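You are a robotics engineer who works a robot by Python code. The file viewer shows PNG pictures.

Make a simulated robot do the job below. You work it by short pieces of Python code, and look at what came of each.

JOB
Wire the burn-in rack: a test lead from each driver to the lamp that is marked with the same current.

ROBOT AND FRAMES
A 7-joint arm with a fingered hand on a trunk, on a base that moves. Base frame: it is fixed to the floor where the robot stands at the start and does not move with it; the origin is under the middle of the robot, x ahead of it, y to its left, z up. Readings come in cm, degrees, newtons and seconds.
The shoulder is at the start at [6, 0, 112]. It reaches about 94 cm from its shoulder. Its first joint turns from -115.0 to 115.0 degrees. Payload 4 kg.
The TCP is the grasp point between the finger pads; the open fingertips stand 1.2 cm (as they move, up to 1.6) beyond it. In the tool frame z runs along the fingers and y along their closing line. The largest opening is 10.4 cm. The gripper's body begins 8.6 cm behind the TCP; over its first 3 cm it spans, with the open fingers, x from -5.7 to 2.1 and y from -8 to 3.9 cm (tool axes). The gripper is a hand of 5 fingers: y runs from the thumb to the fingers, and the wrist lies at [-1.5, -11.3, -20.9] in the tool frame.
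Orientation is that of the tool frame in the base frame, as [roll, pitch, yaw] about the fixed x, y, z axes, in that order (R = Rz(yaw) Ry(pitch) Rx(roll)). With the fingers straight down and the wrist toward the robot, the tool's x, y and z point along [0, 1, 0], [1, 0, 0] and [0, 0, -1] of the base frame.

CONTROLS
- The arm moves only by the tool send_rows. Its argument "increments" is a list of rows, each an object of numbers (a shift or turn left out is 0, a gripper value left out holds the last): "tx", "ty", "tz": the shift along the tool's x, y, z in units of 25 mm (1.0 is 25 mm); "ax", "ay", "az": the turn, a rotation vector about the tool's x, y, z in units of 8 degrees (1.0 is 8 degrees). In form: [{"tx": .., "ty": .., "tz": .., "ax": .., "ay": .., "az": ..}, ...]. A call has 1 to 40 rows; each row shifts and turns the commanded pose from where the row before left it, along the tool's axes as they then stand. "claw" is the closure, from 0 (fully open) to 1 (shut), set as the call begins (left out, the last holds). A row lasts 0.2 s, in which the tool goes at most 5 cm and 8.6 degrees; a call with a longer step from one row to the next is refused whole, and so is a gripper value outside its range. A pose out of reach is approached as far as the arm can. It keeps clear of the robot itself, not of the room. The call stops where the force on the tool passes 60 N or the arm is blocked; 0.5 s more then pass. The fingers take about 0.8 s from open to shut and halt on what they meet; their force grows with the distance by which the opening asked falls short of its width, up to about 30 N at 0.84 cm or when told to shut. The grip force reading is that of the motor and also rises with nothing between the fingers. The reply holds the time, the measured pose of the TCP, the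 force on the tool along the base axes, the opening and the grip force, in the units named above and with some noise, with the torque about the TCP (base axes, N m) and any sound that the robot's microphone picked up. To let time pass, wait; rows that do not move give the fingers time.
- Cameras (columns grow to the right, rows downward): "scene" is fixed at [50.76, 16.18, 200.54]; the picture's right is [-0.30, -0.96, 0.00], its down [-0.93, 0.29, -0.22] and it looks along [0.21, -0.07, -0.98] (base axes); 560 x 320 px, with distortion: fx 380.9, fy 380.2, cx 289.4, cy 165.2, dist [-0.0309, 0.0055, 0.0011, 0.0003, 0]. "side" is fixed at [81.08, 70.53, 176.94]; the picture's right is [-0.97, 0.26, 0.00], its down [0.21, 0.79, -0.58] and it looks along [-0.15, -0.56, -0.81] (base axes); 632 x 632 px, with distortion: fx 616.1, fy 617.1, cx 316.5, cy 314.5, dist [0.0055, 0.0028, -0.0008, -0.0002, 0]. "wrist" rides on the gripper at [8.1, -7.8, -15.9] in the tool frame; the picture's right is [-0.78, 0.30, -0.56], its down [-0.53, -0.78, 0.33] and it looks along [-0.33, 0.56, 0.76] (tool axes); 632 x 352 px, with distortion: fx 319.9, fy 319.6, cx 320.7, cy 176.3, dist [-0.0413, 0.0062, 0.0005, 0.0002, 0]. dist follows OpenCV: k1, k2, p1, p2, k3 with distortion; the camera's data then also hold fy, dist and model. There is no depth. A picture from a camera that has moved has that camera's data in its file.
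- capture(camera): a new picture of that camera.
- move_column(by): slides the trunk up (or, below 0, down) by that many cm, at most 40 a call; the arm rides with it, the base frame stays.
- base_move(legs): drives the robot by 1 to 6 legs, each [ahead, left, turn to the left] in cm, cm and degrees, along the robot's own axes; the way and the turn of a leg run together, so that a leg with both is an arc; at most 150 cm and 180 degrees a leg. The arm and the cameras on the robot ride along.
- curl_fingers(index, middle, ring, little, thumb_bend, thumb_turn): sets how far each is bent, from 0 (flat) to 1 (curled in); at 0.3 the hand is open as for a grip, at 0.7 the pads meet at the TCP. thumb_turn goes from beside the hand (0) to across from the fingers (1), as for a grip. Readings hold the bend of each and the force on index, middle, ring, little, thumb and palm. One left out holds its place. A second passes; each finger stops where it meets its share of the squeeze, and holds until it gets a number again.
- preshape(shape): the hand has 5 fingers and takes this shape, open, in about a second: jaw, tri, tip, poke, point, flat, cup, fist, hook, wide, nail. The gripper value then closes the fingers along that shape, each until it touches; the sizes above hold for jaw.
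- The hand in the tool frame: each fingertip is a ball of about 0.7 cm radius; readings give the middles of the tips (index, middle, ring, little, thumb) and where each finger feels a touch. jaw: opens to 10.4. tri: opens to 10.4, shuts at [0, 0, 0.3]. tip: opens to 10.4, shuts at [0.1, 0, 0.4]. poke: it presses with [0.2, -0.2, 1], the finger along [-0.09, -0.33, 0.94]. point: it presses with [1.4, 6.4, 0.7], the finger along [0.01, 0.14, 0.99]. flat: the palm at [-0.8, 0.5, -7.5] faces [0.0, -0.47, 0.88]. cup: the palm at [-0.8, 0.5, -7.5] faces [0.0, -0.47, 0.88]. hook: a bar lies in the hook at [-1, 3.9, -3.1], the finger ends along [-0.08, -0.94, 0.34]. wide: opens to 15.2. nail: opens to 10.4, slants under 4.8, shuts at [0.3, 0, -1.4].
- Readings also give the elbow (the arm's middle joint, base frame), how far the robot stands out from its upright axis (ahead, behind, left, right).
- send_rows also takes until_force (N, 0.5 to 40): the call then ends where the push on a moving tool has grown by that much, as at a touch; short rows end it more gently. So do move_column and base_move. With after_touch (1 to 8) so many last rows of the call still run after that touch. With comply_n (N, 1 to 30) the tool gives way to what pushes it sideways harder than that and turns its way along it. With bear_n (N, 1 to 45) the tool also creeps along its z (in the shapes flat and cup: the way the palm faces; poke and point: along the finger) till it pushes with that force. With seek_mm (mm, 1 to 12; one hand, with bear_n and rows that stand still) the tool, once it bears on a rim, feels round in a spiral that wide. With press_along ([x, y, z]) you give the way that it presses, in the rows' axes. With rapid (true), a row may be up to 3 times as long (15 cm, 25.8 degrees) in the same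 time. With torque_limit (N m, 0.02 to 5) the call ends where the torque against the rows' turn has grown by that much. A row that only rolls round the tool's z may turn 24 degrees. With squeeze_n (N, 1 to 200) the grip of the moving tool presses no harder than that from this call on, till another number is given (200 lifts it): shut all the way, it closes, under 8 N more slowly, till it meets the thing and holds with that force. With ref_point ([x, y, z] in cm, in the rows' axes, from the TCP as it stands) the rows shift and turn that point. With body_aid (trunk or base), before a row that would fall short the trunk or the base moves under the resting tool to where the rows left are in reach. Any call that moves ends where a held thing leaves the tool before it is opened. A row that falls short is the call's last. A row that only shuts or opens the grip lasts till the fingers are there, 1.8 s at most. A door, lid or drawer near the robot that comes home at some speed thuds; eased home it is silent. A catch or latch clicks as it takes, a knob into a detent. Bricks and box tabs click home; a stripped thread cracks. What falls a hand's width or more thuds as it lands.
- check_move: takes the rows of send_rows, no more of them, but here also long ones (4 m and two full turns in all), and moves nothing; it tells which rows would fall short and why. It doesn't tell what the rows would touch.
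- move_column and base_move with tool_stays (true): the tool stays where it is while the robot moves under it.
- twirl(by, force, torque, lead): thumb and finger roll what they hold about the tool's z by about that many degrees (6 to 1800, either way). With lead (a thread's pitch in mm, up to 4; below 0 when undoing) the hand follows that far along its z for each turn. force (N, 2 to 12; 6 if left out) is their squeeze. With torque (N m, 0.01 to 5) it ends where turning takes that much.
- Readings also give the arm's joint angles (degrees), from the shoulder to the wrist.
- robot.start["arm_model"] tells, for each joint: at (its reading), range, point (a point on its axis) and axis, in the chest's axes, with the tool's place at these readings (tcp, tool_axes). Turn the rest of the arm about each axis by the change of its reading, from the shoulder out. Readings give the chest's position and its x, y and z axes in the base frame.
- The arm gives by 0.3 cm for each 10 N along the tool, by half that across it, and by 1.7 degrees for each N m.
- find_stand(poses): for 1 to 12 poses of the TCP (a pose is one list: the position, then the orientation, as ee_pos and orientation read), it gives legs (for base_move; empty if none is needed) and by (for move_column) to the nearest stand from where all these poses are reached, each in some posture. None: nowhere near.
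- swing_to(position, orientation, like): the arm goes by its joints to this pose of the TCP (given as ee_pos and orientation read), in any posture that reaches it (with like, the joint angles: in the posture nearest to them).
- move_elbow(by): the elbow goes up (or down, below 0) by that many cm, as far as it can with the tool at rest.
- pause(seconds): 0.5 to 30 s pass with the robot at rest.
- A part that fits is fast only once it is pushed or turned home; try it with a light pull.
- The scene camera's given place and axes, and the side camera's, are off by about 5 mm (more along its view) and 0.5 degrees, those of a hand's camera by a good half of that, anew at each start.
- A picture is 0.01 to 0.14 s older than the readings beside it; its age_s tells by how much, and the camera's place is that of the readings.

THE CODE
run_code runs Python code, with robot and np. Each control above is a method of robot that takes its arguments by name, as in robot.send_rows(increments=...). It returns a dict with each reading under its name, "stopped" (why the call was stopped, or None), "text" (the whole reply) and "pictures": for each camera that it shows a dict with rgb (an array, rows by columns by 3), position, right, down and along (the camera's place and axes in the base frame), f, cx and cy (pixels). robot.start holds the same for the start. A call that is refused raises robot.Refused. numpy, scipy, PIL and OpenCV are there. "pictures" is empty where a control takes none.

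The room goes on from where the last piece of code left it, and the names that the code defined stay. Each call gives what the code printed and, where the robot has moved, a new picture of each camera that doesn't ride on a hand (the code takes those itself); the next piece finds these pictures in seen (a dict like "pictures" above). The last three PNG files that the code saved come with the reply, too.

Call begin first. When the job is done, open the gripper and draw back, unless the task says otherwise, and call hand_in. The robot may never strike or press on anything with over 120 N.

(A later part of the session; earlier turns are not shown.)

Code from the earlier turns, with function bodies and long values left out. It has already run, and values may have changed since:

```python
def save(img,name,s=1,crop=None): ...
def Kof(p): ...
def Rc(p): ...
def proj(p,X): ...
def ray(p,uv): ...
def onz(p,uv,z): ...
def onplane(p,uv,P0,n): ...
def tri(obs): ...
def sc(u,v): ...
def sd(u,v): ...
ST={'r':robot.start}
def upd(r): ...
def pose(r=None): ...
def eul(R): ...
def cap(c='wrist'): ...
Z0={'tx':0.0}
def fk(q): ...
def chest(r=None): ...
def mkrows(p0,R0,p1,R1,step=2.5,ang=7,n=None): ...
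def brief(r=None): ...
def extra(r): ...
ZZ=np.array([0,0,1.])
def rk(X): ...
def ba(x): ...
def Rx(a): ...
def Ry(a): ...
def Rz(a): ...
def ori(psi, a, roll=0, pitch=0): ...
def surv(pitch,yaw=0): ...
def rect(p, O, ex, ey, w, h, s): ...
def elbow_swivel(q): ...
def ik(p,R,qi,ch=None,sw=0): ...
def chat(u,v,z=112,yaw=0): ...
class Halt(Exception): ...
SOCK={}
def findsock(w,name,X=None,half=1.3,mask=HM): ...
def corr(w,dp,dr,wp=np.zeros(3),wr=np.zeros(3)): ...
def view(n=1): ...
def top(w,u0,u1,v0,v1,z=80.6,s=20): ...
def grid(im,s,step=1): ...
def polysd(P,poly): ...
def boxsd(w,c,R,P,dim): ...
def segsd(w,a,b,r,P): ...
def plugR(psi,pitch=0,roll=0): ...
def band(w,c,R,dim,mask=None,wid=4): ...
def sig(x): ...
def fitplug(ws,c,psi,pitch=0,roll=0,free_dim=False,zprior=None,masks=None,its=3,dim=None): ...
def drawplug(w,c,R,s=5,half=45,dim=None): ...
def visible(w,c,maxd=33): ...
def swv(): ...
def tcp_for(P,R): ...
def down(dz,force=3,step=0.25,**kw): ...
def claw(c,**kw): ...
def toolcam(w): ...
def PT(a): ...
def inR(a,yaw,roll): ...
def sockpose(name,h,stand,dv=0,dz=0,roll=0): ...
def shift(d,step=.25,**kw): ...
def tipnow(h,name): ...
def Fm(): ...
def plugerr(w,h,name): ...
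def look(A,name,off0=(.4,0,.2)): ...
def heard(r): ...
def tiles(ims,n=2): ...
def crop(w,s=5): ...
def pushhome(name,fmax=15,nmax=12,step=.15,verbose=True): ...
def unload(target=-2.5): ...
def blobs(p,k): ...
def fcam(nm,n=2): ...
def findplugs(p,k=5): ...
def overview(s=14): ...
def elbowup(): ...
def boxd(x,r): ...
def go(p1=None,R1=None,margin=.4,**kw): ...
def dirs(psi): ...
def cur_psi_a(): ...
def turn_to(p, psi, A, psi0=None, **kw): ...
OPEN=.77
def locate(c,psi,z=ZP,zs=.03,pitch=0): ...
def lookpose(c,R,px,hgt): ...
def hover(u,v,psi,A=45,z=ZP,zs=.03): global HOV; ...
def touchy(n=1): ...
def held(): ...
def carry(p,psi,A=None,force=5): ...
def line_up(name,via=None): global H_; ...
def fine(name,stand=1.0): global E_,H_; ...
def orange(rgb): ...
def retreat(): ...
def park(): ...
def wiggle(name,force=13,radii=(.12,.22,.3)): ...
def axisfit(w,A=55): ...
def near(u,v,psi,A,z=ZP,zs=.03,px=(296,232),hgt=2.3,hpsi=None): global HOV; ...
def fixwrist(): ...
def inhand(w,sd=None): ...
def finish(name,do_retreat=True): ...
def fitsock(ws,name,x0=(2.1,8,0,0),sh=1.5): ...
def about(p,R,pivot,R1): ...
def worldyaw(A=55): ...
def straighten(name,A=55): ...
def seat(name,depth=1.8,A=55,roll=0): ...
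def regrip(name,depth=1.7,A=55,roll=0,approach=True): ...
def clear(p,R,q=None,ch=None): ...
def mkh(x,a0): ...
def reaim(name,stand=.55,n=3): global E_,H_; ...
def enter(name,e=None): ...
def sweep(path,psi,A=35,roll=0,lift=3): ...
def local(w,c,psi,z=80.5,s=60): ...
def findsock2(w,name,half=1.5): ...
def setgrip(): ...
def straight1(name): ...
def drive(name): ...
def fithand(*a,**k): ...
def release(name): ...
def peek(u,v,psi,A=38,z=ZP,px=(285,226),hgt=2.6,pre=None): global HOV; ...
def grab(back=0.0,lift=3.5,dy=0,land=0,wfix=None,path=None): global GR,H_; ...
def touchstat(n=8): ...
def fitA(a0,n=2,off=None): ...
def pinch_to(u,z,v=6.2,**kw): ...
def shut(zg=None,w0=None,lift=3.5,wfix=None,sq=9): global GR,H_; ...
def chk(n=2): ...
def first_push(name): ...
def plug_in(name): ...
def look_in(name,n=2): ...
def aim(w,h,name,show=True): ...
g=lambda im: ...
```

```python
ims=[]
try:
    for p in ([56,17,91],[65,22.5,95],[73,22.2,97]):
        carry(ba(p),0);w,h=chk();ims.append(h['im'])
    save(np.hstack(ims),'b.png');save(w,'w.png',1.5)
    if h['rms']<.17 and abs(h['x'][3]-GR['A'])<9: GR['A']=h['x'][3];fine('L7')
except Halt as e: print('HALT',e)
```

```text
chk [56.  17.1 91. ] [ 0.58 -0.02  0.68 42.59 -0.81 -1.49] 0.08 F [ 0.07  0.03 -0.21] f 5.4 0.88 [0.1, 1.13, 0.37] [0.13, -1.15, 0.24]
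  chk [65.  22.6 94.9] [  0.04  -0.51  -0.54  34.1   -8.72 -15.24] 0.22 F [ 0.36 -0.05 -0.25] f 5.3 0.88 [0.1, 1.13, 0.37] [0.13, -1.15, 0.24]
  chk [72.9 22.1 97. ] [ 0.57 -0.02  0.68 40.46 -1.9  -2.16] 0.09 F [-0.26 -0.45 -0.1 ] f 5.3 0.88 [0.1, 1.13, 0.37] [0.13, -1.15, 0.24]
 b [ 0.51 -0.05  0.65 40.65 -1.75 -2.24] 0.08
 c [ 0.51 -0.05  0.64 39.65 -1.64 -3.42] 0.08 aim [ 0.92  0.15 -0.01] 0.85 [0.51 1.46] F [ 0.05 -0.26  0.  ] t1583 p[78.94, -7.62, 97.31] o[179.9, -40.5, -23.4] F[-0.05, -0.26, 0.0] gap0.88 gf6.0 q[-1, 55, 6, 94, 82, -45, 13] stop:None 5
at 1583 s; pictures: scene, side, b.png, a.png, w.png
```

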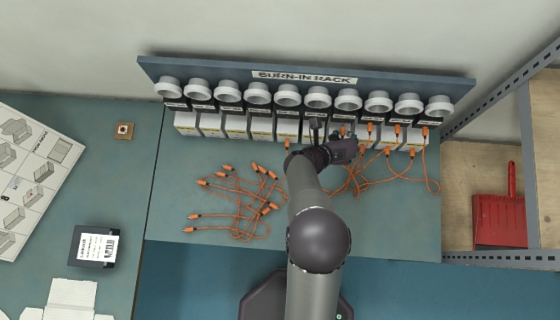

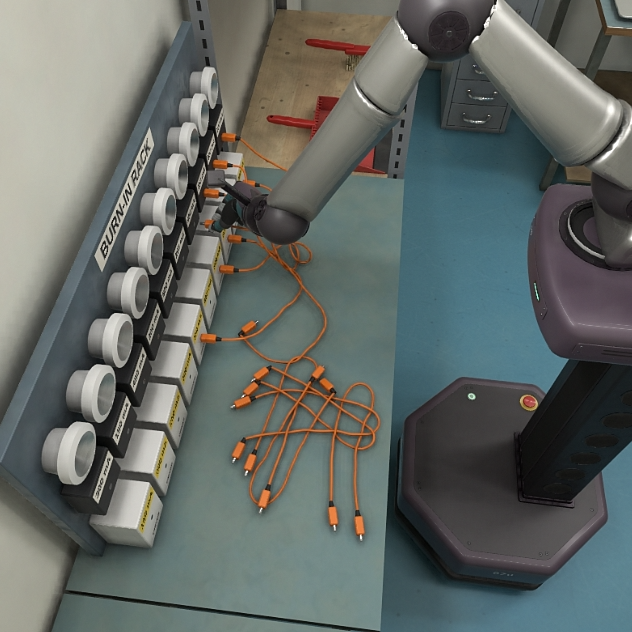

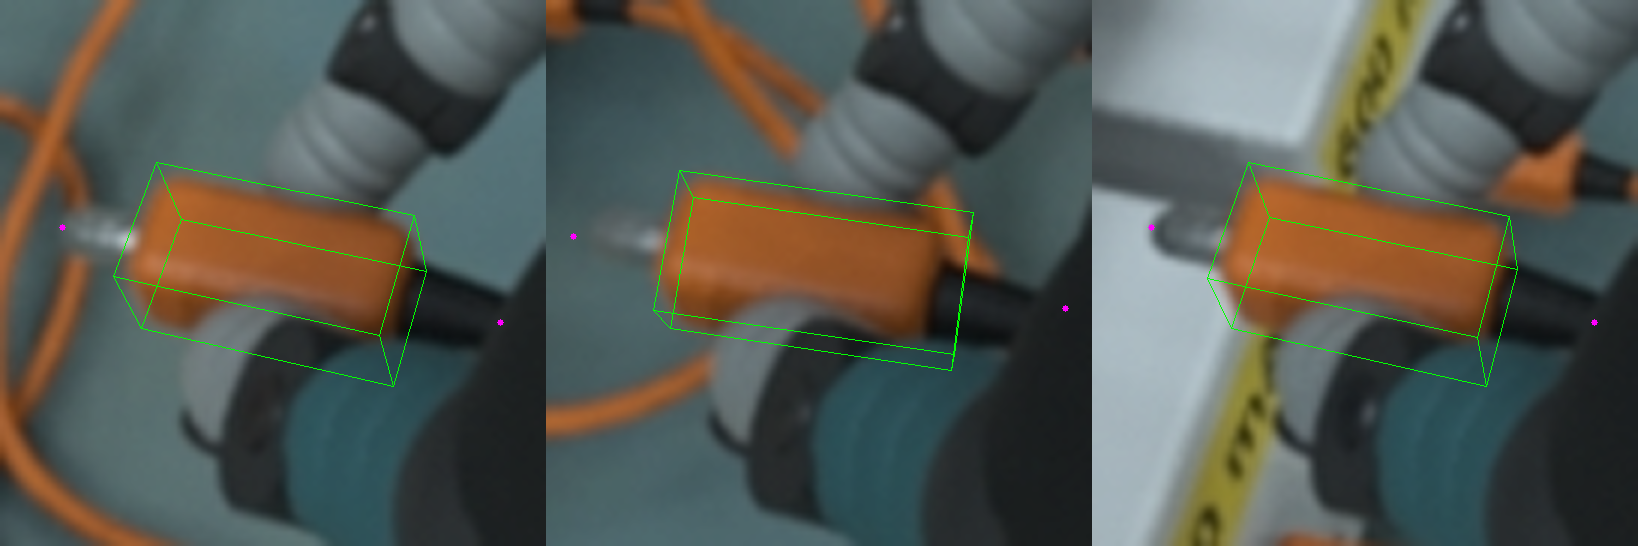

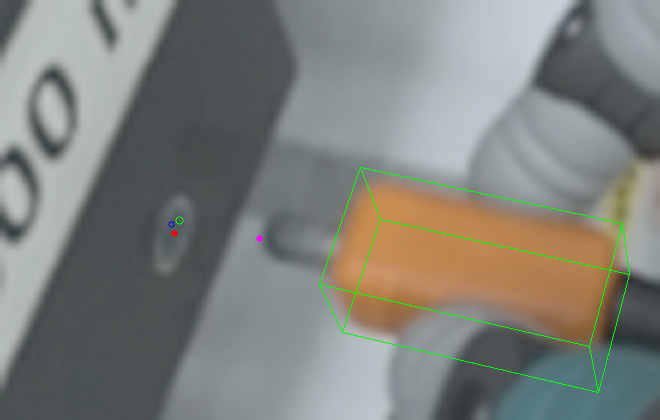

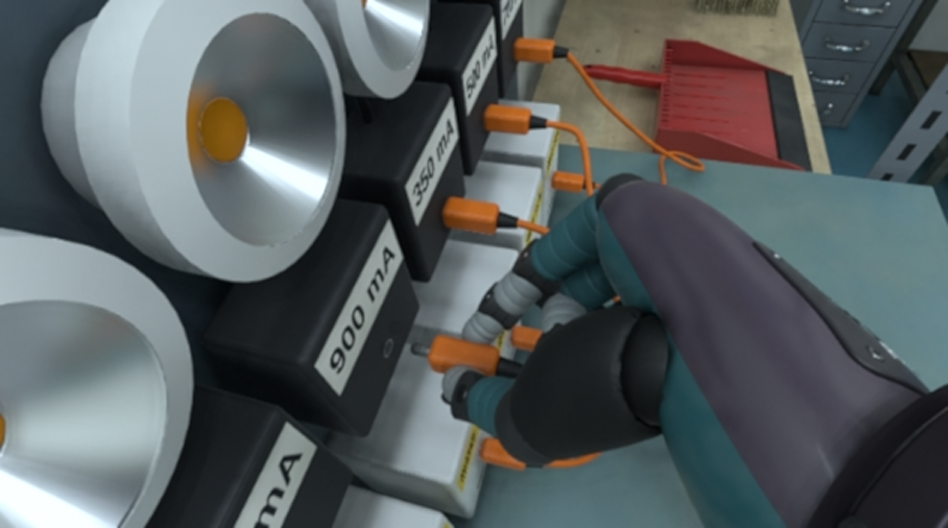

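```python
try: plug_in('L7')
except Halt as e: print('HALT',e)
```

```text
reaim [0.58 0.05 0.06] side -0.02 0.92
 enter depth 0.57 [ 0.58 -0.13 -0.05] F [-2.87 -0.14  0.27] [] 
 in [ 0.41 -0.09  0.67 41.55 -4.   -7.54] depth 0.46 centre [-1.94 -0.15 -0.08] yaw 2.2 pitch -1.0 f 11.9
 grip raised [11.9, 0.0, 0.0, 0.1, 13.4, 0.0]
 push [(-1.8, 1.1, 0.3, -2.31), (-4.9, 1.0, 0.8, -2.21), (-6.9, 0.9, 1.2, -2.13), (-7.7, 1.2, 1.9, -2.04), (-10.0, 0.9, 1.2, -1.95)]
 in [ 0.22 -0.03  0.66 42.14 -4.41 -4.34] depth 0.67 centre [-1.73 -0.07  0.06] yaw 2.6 pitch -1.7 f 24.3
 wiggle 0.1 [-8.98  3.11  1.3 ] [-1.58 -0.08  0.37] ['heard: snap'] None
   [ 0.29 -0.06  0.61 40.25 -4.31 -1.53] 0.12 centre [-1.27 -0.04 -0.24] yaw 0.3 pitch 1.5 [-8.83  1.98  1.12] 22.8 [ 0.03 -1.16  0.23]
L7 SNAP
at 1613 s; pictures: scene, side, a.png, b.png, c.png
```

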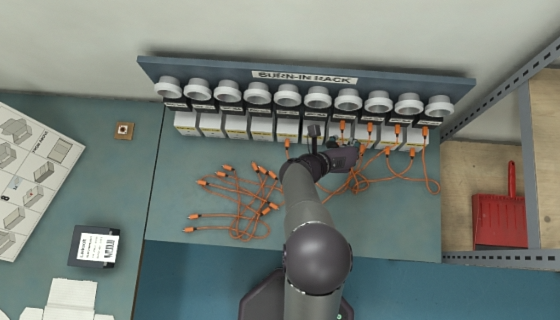

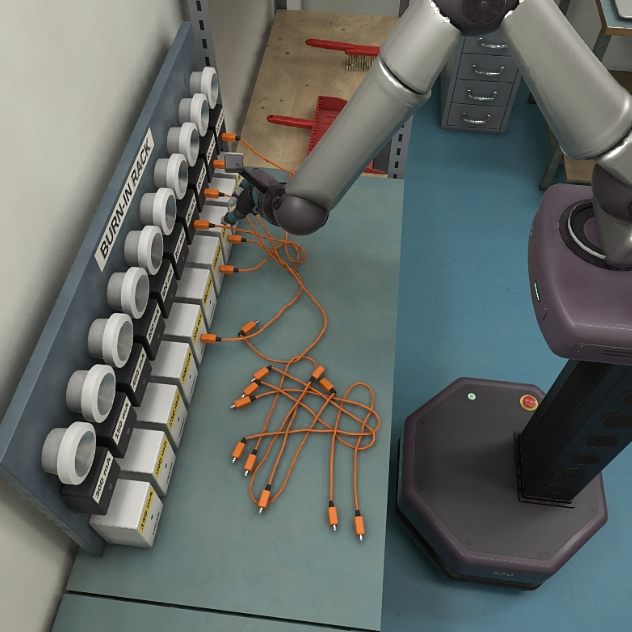

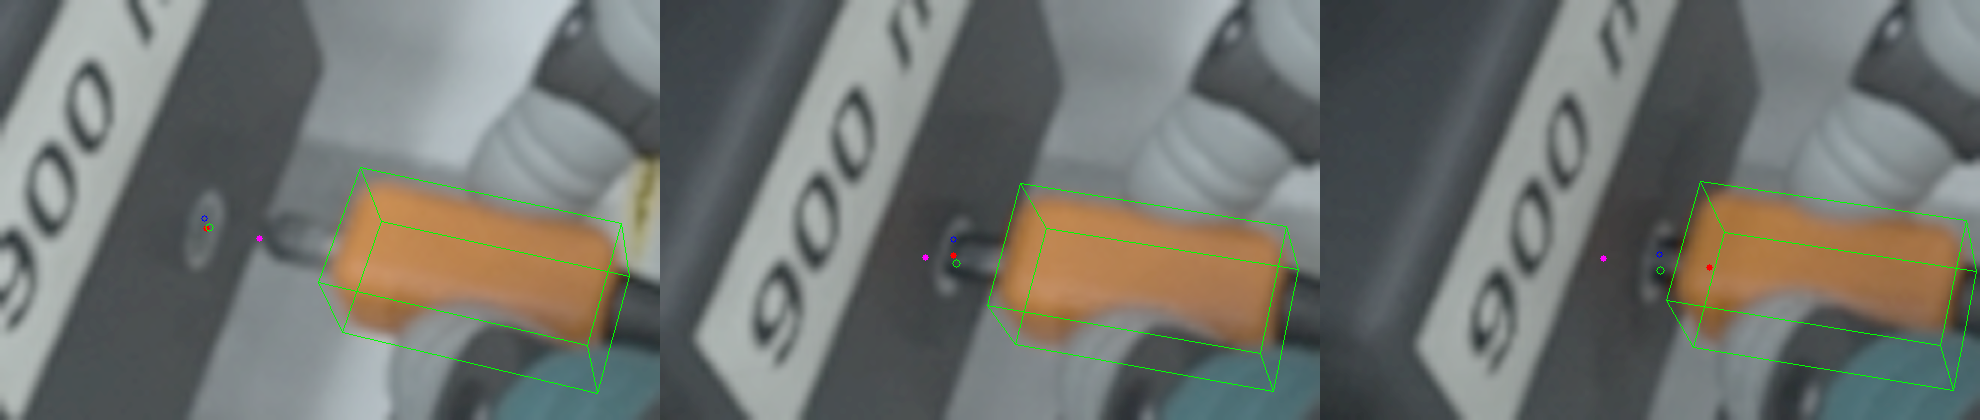

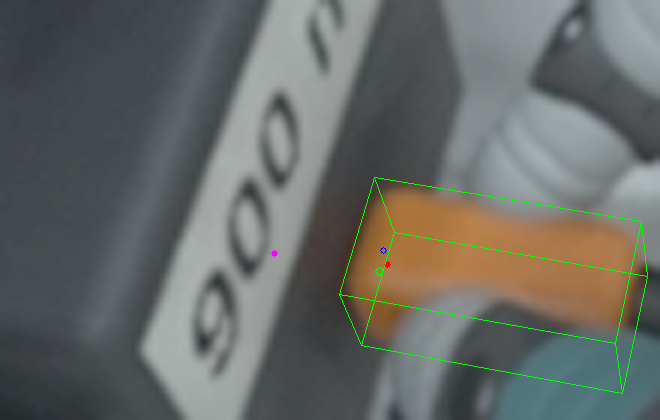

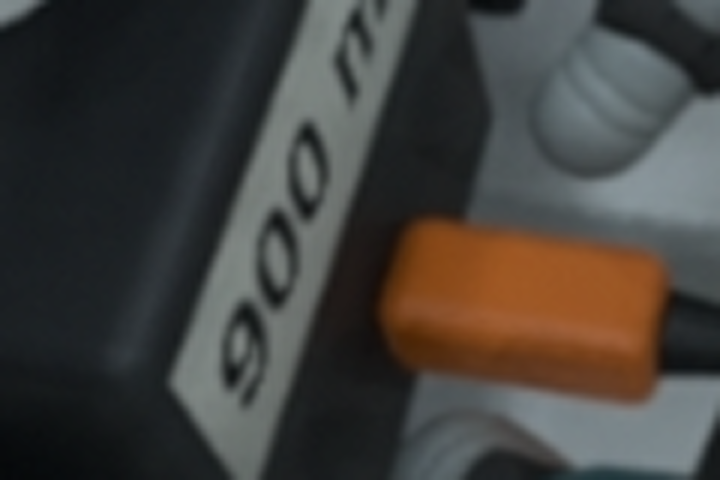

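```python
for i in (1,2,3,4,5,6): SOCK['L%d'%i]=SOCK['L%d'%i]-ZZ*.05
park()
r=upd(robot.base_move(legs=[[0,14,0]]));print(brief(),rk(r['robot x, y, heading'][:2]+[0]),r['robot x, y, heading'])
def lookat(u,v,psi=20,A=30,hgt=9,px=(200,170),n=3):
    R=ori(psi,A);p=lookpose(ba([u,v,80.3]),R,px,hgt);turn_to(p,psi,A,until_force=5);return view(n)
ws=[]
for (u,v) in [(61,45),(50,50),(61,58)]:
    w=lookat(u,v,psi=45,A=20,hgt=6,px=(215,190));ws.append(w);print(brief())
save(top(ws[0],53,71,35,57,z=80.4,s=50),'a.png');save(top(ws[1],42,58,40,60,z=80.4,s=50),'b.png');save(top(ws[2],53,71,48,70,z=80.4,s=50),'c.png')
```

```text
t1623 p[65.18, 36.2, 116.26] o[-179.9, -25.1, -11.6] F[0.4, -0.3, -0.4] gap2.97 gf0.1 q[-20, 6, 31, 123, 131, -71, -16] stop:None [ 8.82 43.79  0.  ] [24.32, 37.47, -22.0]
t1638 p[64.52, 19.11, 86.72] o[-179.9, -20.2, 23.3] F[-0.03, -0.26, 0.12] gap2.97 gf0.1 q[8, 58, 6, 132, 18, -52, 29] stop:None
Traceback (most recent call last):
  File "code123", line 6, in lookat
    R=ori(psi,A);p=lookpose(ba([u,v,80.3]),R,px,hgt);turn_to(p,psi,A,until_force=5);return view(n)
                                                     ~~~~~~~^^^^^^^^^^^^^^^^^^^^^^^
  File "code34", line 39, in turn_to
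    go(p0+(np.array(p)-p0)*i/n,ori(ps0+(psi-ps0)*i/n,A),fix=False,quiet=True,**kw)
    ~~^^^^^^^^^^^^^^^^^^^^^^^^^^^^^^^^^^^^^^^^^^^^^^^^^^^^^^^^^^^^^^^^^^^^^^^^^^^^
  File "code34", line 28, in go
    return _go(p1,R1,**kw)
  File "code10", line 13, in go
    raise Halt(brief(r)+' '+e)
Halt: t1642 p[57.31, 25.91, 86.61] o[179.9, -19.8, 23.3] F[0.4, 0.6, 0.1] gap2.97 gf0.1 q[2, 66, 11, 144, 24, -72, 34] stop:None out of reach, approached as far as the arm can: row 5 (row 5: the arm would meet the robot's body; short by 1.9 cm and 0.0 degrees)
at 1642 s; pictures: scene, side
```

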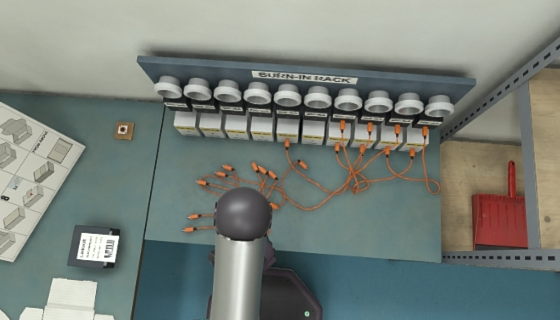

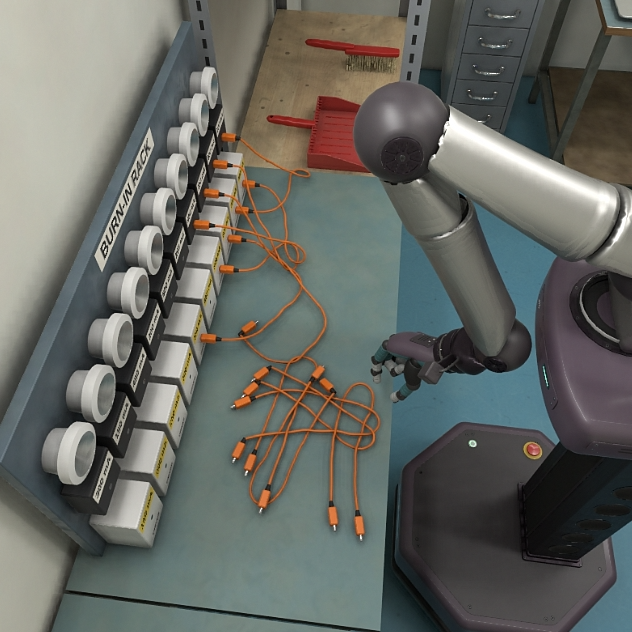

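```python
ws.append(view(3))
w=lookat(61,58,psi=45,A=20,hgt=6,px=(215,190));ws.append(w);print(brief())
save(top(ws[0],53,71,35,57,z=80.4,s=50),'a.png');save(top(ws[1],42,58,40,60,z=80.4,s=50),'b.png');save(top(ws[2],53,71,48,70,z=80.4,s=50),'c.png')
```

```text
t1650 p[69.29, 31.18, 86.46] o[-179.7, -20.0, 23.2] F[0.0, 0.01, -0.13] gap2.97 gf0.0 q[-8, 60, 19, 127, 46, -57, 20] stop:None
at 1650 s; pictures: scene, side, a.png, b.png, c.png
```

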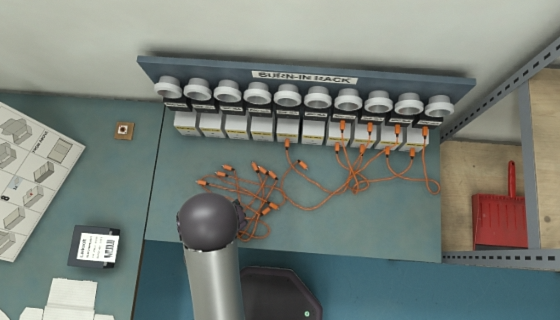

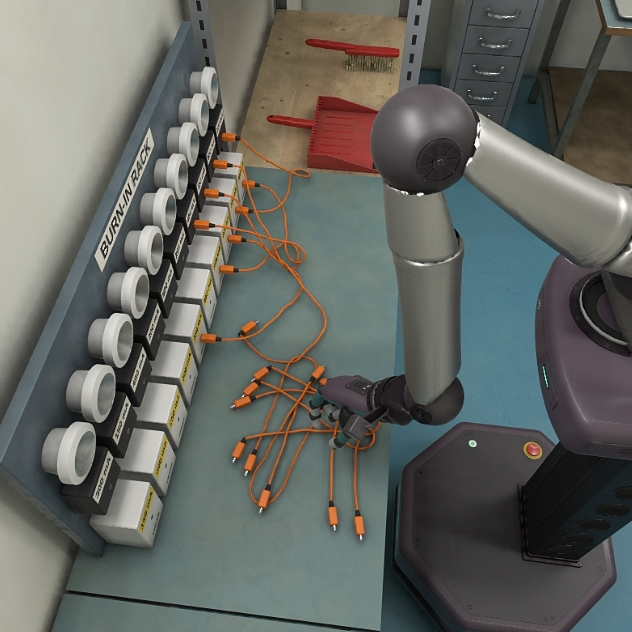

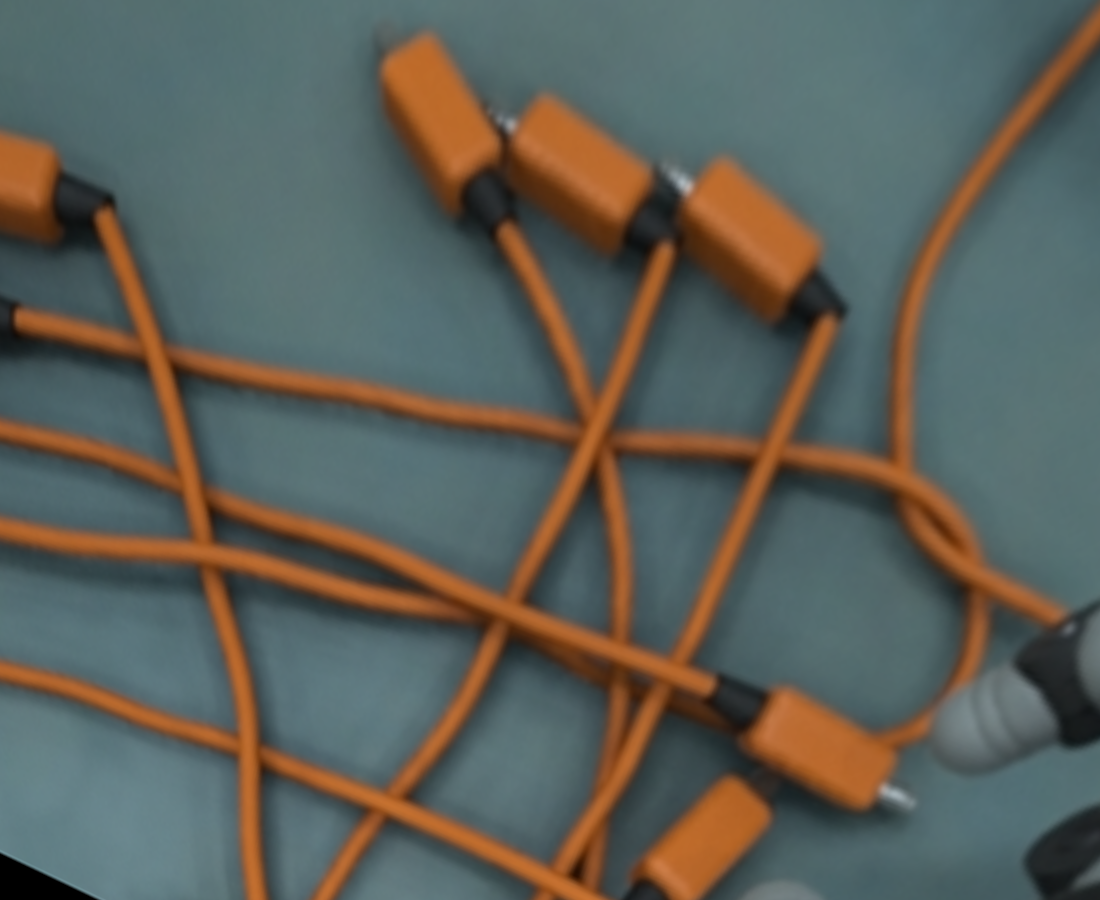

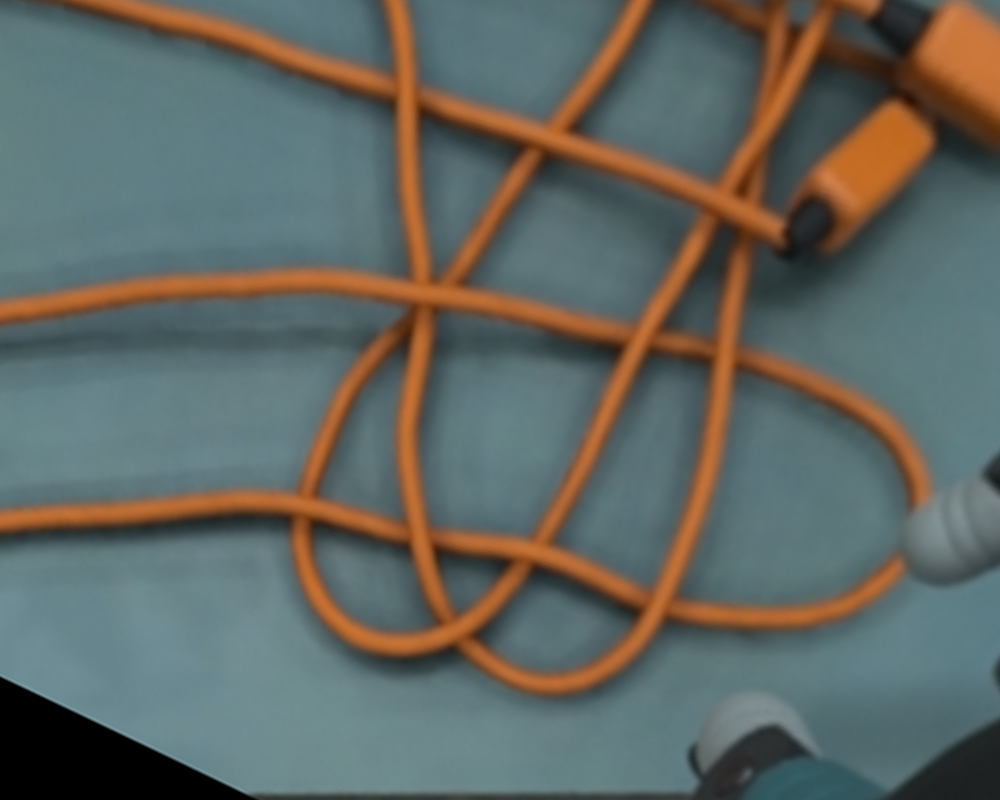

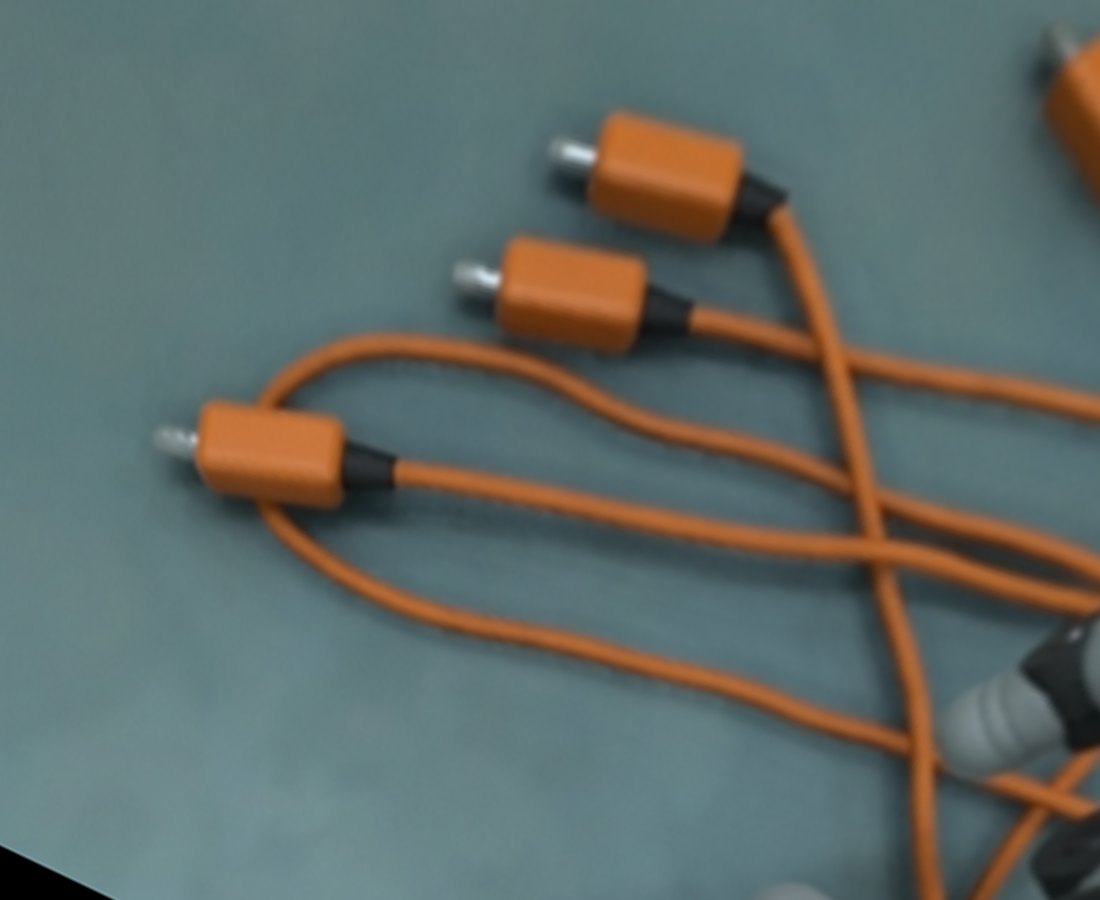

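```python
claw(OPEN)
try:
    go(pose()[0]+ZZ*6,fix=False,quiet=True,until_force=5)
    x=peek(69.87,32.48,49.4,A=30,hgt=3.0,pre=[65,33,92])
    near(x[0],x[1],x[3],30)
    grab(back=.0,lift=4.5)
    save(view(1),'w.png',1.5)
except Halt as e: print('HALT',e)
print(brief())
```

```text
peek [69.88 32.5  80.67 49.19 -2.04 -2.53] 0.11 [548] t1662 p[73.99, 4.53, 84.12] o[179.6, -30.2, 28.4] F[0.07, -0.35, 0.16] gap2.48 gf0.1 q[29, 66, 9, 104, -14, -34, 36] stop:None 10 (np.float64(6.2028800513001245), 'table', 10)
 look [69.71 32.52 80.67 49.   -2.07 -1.95] 0.11 [548] F [-0.14 -0.27  0.28]
 look [69.88 32.42 80.67 49.03 -2.37 -2.29] 0.11 [502] F [-0.16  0.03  0.13]
t1665 p[75.0, 4.68, 83.35] o[-179.6, -30.2, 27.1] F[-0.14, 0.09, 0.13] gap2.48 gf0.1 q[28, 68, 9, 102, -11, -34, 36] stop:None 10 (np.float64(5.458296881883422), 'table', 11)
 down z 81.29 [0.1, 0.0, 0.0, 0.0, 0.8, 0.0] [None, None, None, None, [-0.53, -2.12, 1.14]]
 shut 0.61 4.5 [4.8, 0.0, 0.1, 0.0, 5.5, 0.1] [[0.13, 0.66, 0.52], None, None, None, [-0.1, -0.79, 0.49]]
 held [ 0.33 -0.12  0.62 34.23 -2.15 -4.4 ] 0.09 w0 0.6 gf 4.2 gap 0.61 F [ 0.47 -0.04  0.05] [0.09, 1.12, 0.57] [0.03, -1.2, 0.29]
t1676 p[76.45, 4.31, 85.75] o[-180.0, -30.0, 27.2] F[0.06, 0.36, -0.21] gap0.61 gf4.2 q[26, 64, 10, 102, -9, -30, 35] stop:None
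at 1676 s; pictures: scene, side, a.png, b.png, w.png
```

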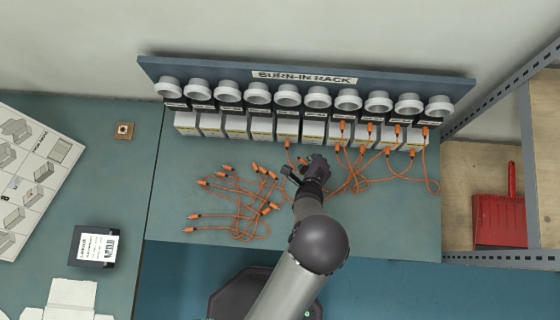

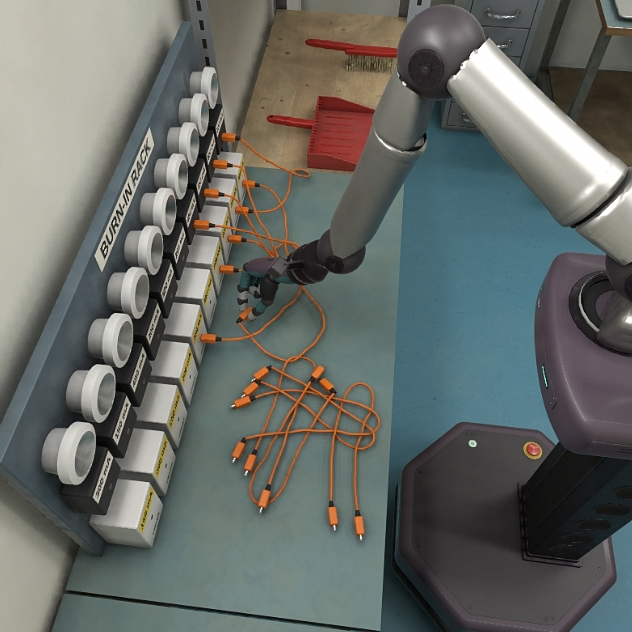

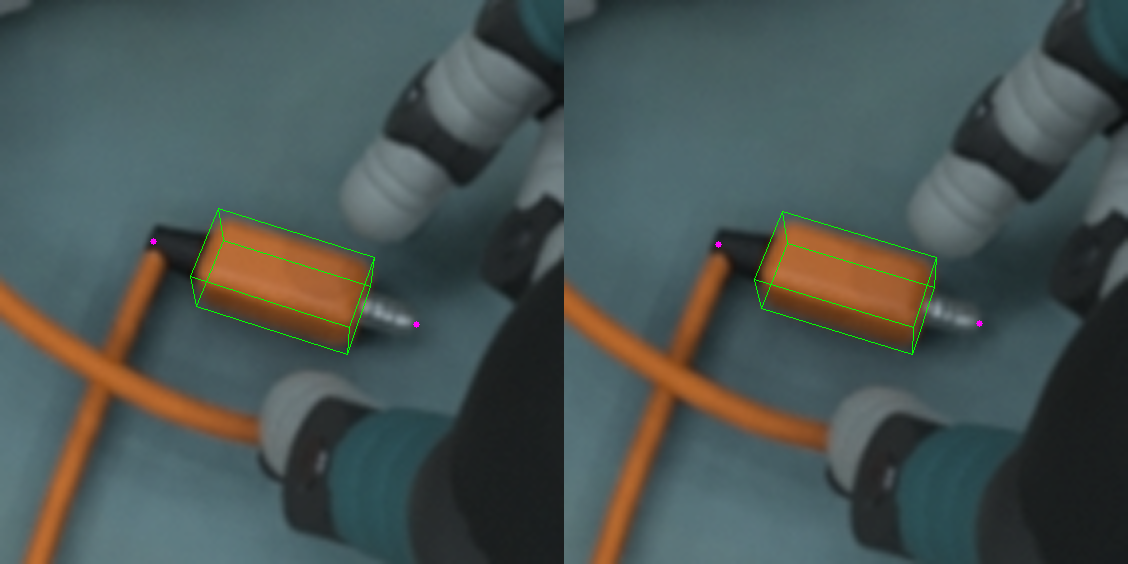

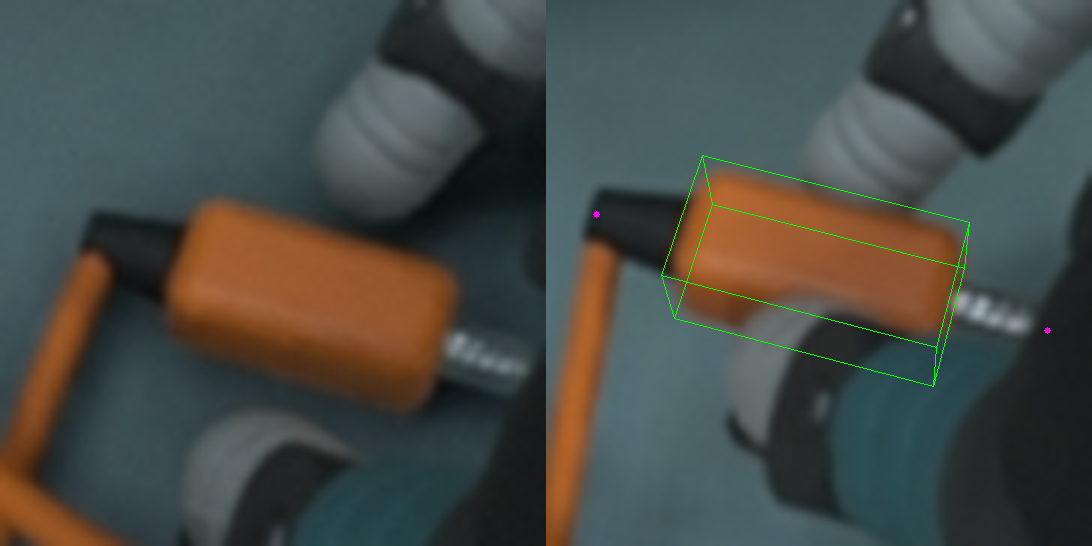

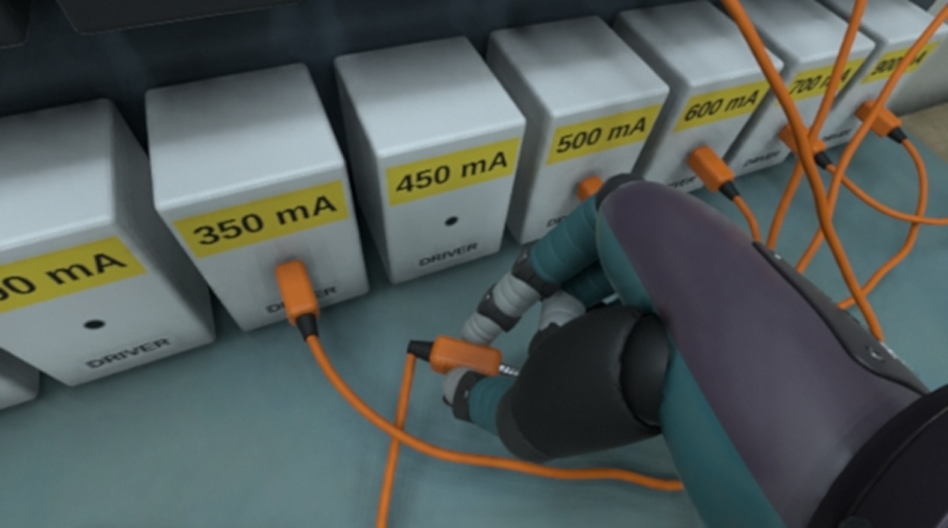

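```python
upd(robot.send_rows(increments=[Z0]*3,claw=1.0,squeeze_n=13));print(ST['r']['finger forces'])
try:
    carry(ba([63,31,86]),70);print(Fm())
    carry(ba([55,29,85]),100);print(Fm())
except Halt as e: print('HALT',e)
w=view(1);save(w,'w.png',1.5)
s=fcam('side');save(s['rgb'],'s.png',3,crop=(170,200,420,460));print(brief())
```

```text
[6.2, 0.1, 0.0, 0.0, 6.3, 0.0]
[-0.15 -0.75  0.36]
[ 0.21  0.19 -0.35]
t1686 p[61.86, 6.88, 85.02] o[179.9, -30.2, 78.7] F[0.77, -0.05, -0.32] gap0.71 gf5.6 q[54, 67, 15, 98, -116, -37, 72] stop:None
at 1685 s; pictures: scene, side, w.png, s.png
```

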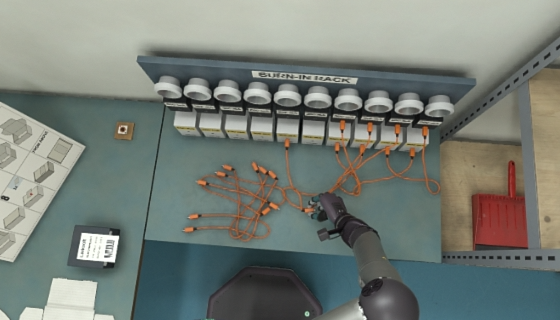

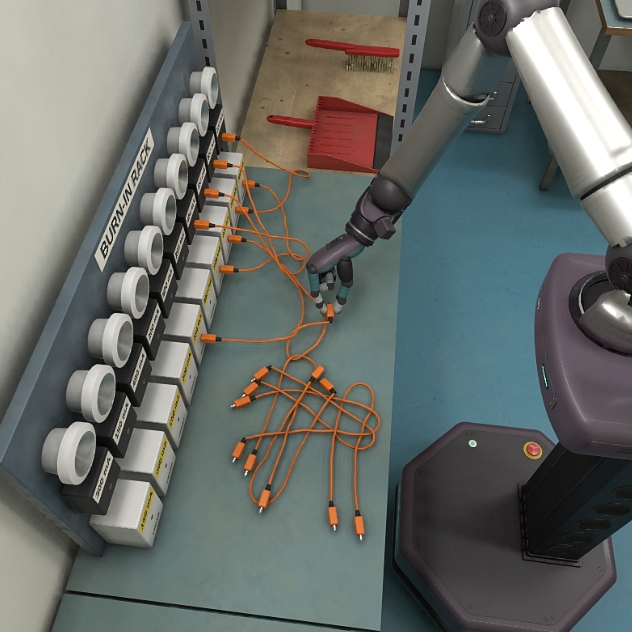

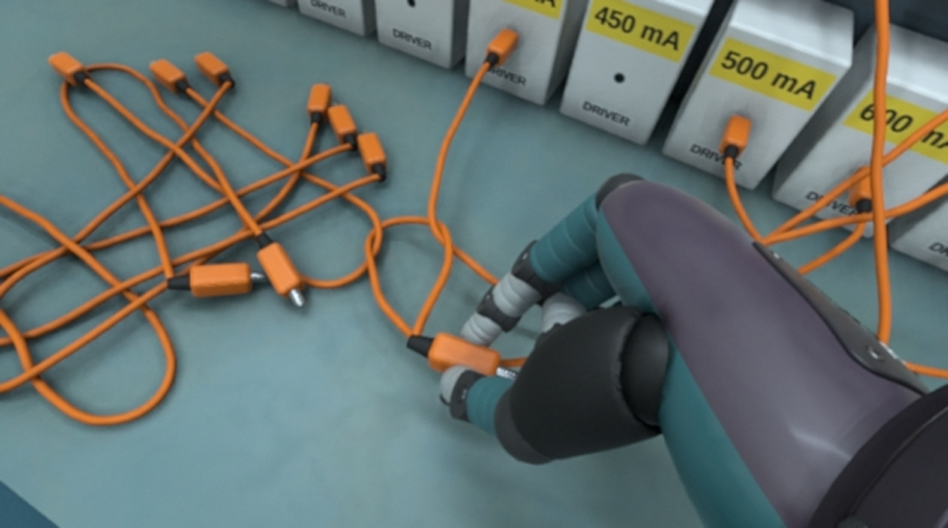

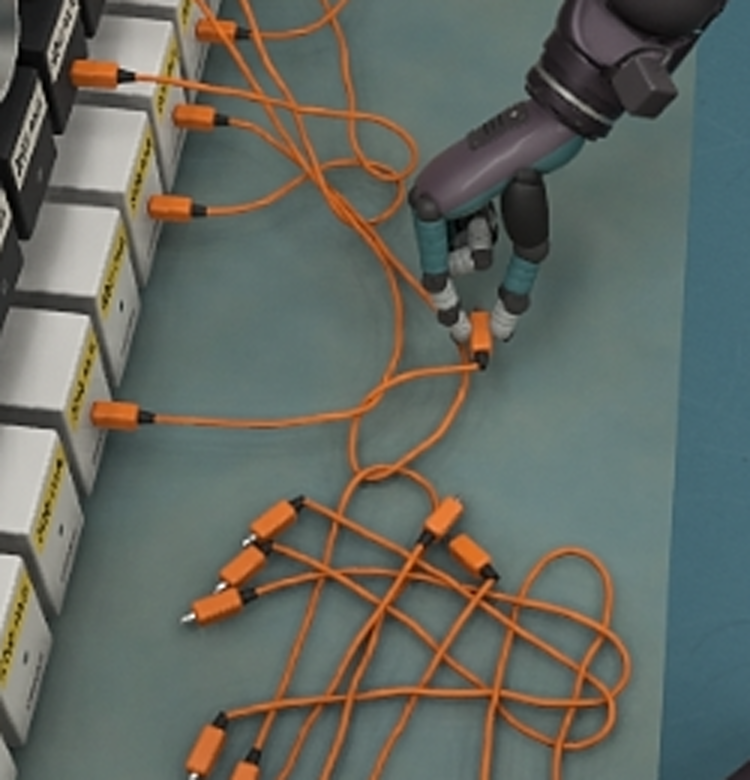

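```python
def lay(p,psi,A=None,opening=OPEN,up=5):
    # p=(u,v): put the held plug on the table there
    A=GR['A'] if A is None else A
    z=rk(pose()[0])[2]
    carry(ba([p[0],p[1],min(z,84)]),psi,A)
    r=down(pose()[0][2]-81.15,force=2,step=.25);print(' lay z',r['ee_pos'][2],r['stopped'] and 'touch',rk(r['ft_force']))
    claw(opening,squeeze_n=8);w=view(1);shift(ZZ*up,step=.7);return w
try:
    carry(ba([50.5,28,84]),102);print(Fm());w0=view(1)
    w=lay((50.8,28.2),102)
    save(np.hstack([w0['rgb'],view(1)['rgb']]),'w.png',1.3)
    park();pl=overview()
except Halt as e: print('HALT',e)
print(brief())
```

```text
[ 0.84  0.21 -0.14]
 lay z 81.24 touch [0.4  1.45 1.  ]
0:(46.3,66.7,101) 1:(50.5,65.8,102) 2:(61.2,61.6,80) 3:(64.7,58.4,81) 4:(67.0,56.5,78) 5:(54.0,43.0,-41) 6:(65.7,42.1,47) 7:(55.9,40.7,-116) 8:(76.8,35.9,-7) 9:(51.1,29.0,-125) 10:(76.7,19.2,-8) 11:(76.8,10.9,-13)
t1709 p[64.69, 36.44, 115.93] o[179.9, -25.2, -11.6] F[0.6, 0.7, 0.6] gap2.36 gf0.1 q[-2, 8, 51, 124, 128, -74, -12] stop:None
at 1709 s; pictures: scene, side, w.png, ov.png
```

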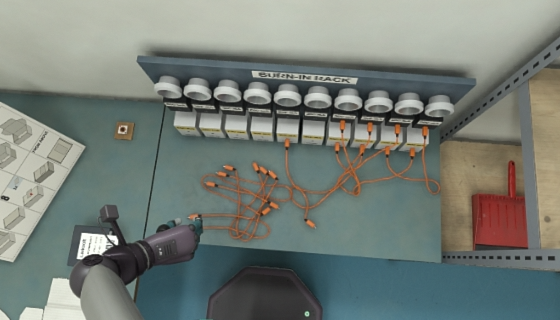

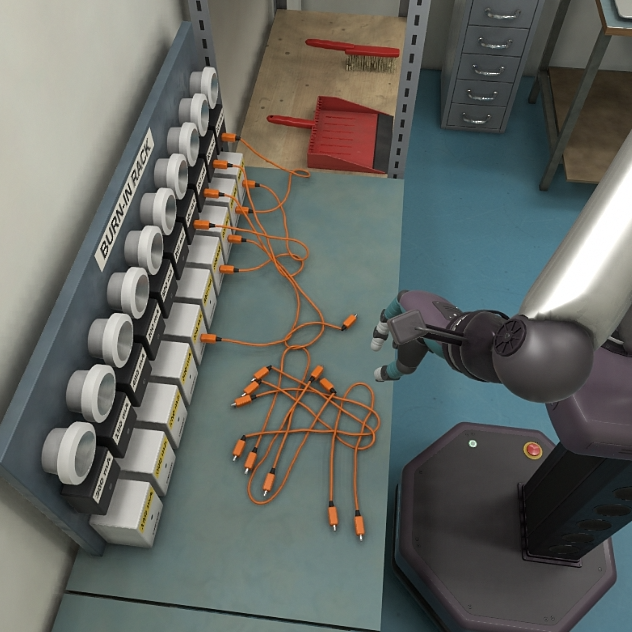

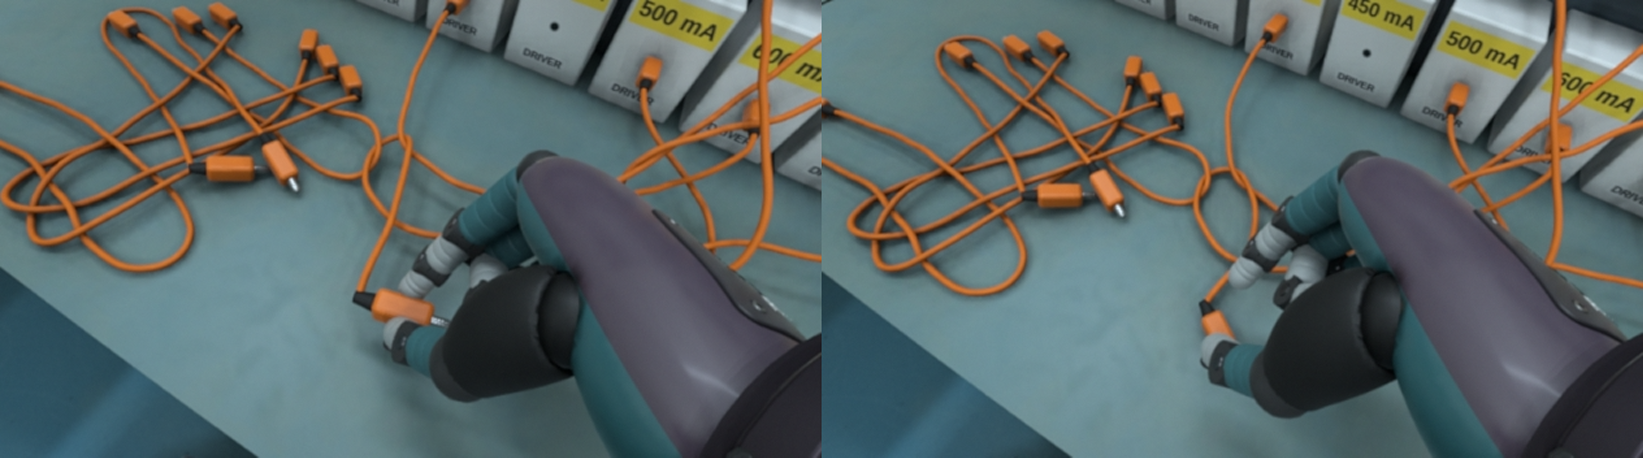

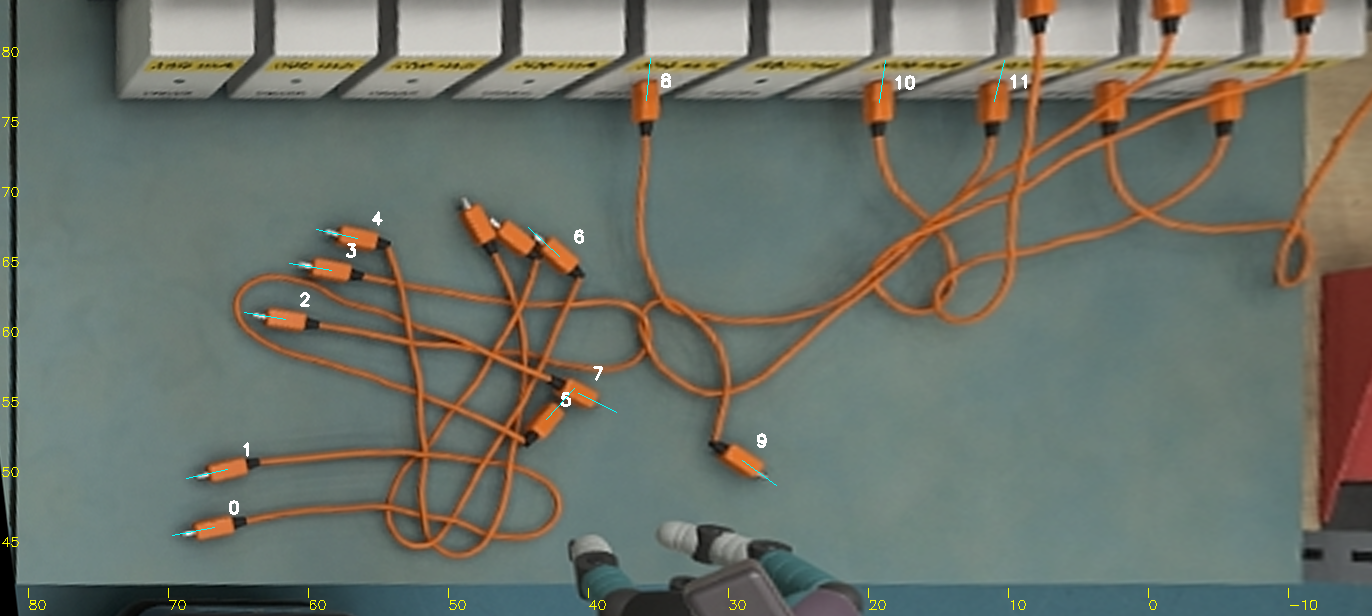

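```python
try:
    turn_to(ba([52,44,104]),-50,40,until_force=5)
    x=peek(55.9,40.7,-112,A=40,hgt=2.8,pre=[54,42,94])
except Halt as e: print('HALT',e)
print(brief())
```

```text
peek [  56.     40.82   80.68 -112.24   -8.52    0.66] 0.12 [501] t1728 p[70.35, 18.21, 83.72] o[-179.7, -40.0, -133.8] F[-0.31, -0.34, 0.32] gap2.36 gf0.0 q[2, 89, 25, 48, 148, -101, 57] stop:None 27 (np.float64(0.808421411771965), 'lamps', 2)
t1728 p[70.35, 18.21, 83.72] o[-179.7, -40.0, -133.8] F[-0.31, -0.34, 0.32] gap2.36 gf0.0 q[2, 89, 25, 48, 148, -101, 57] stop:None
at 1728 s; pictures: scene, side, a.png, w.png
```

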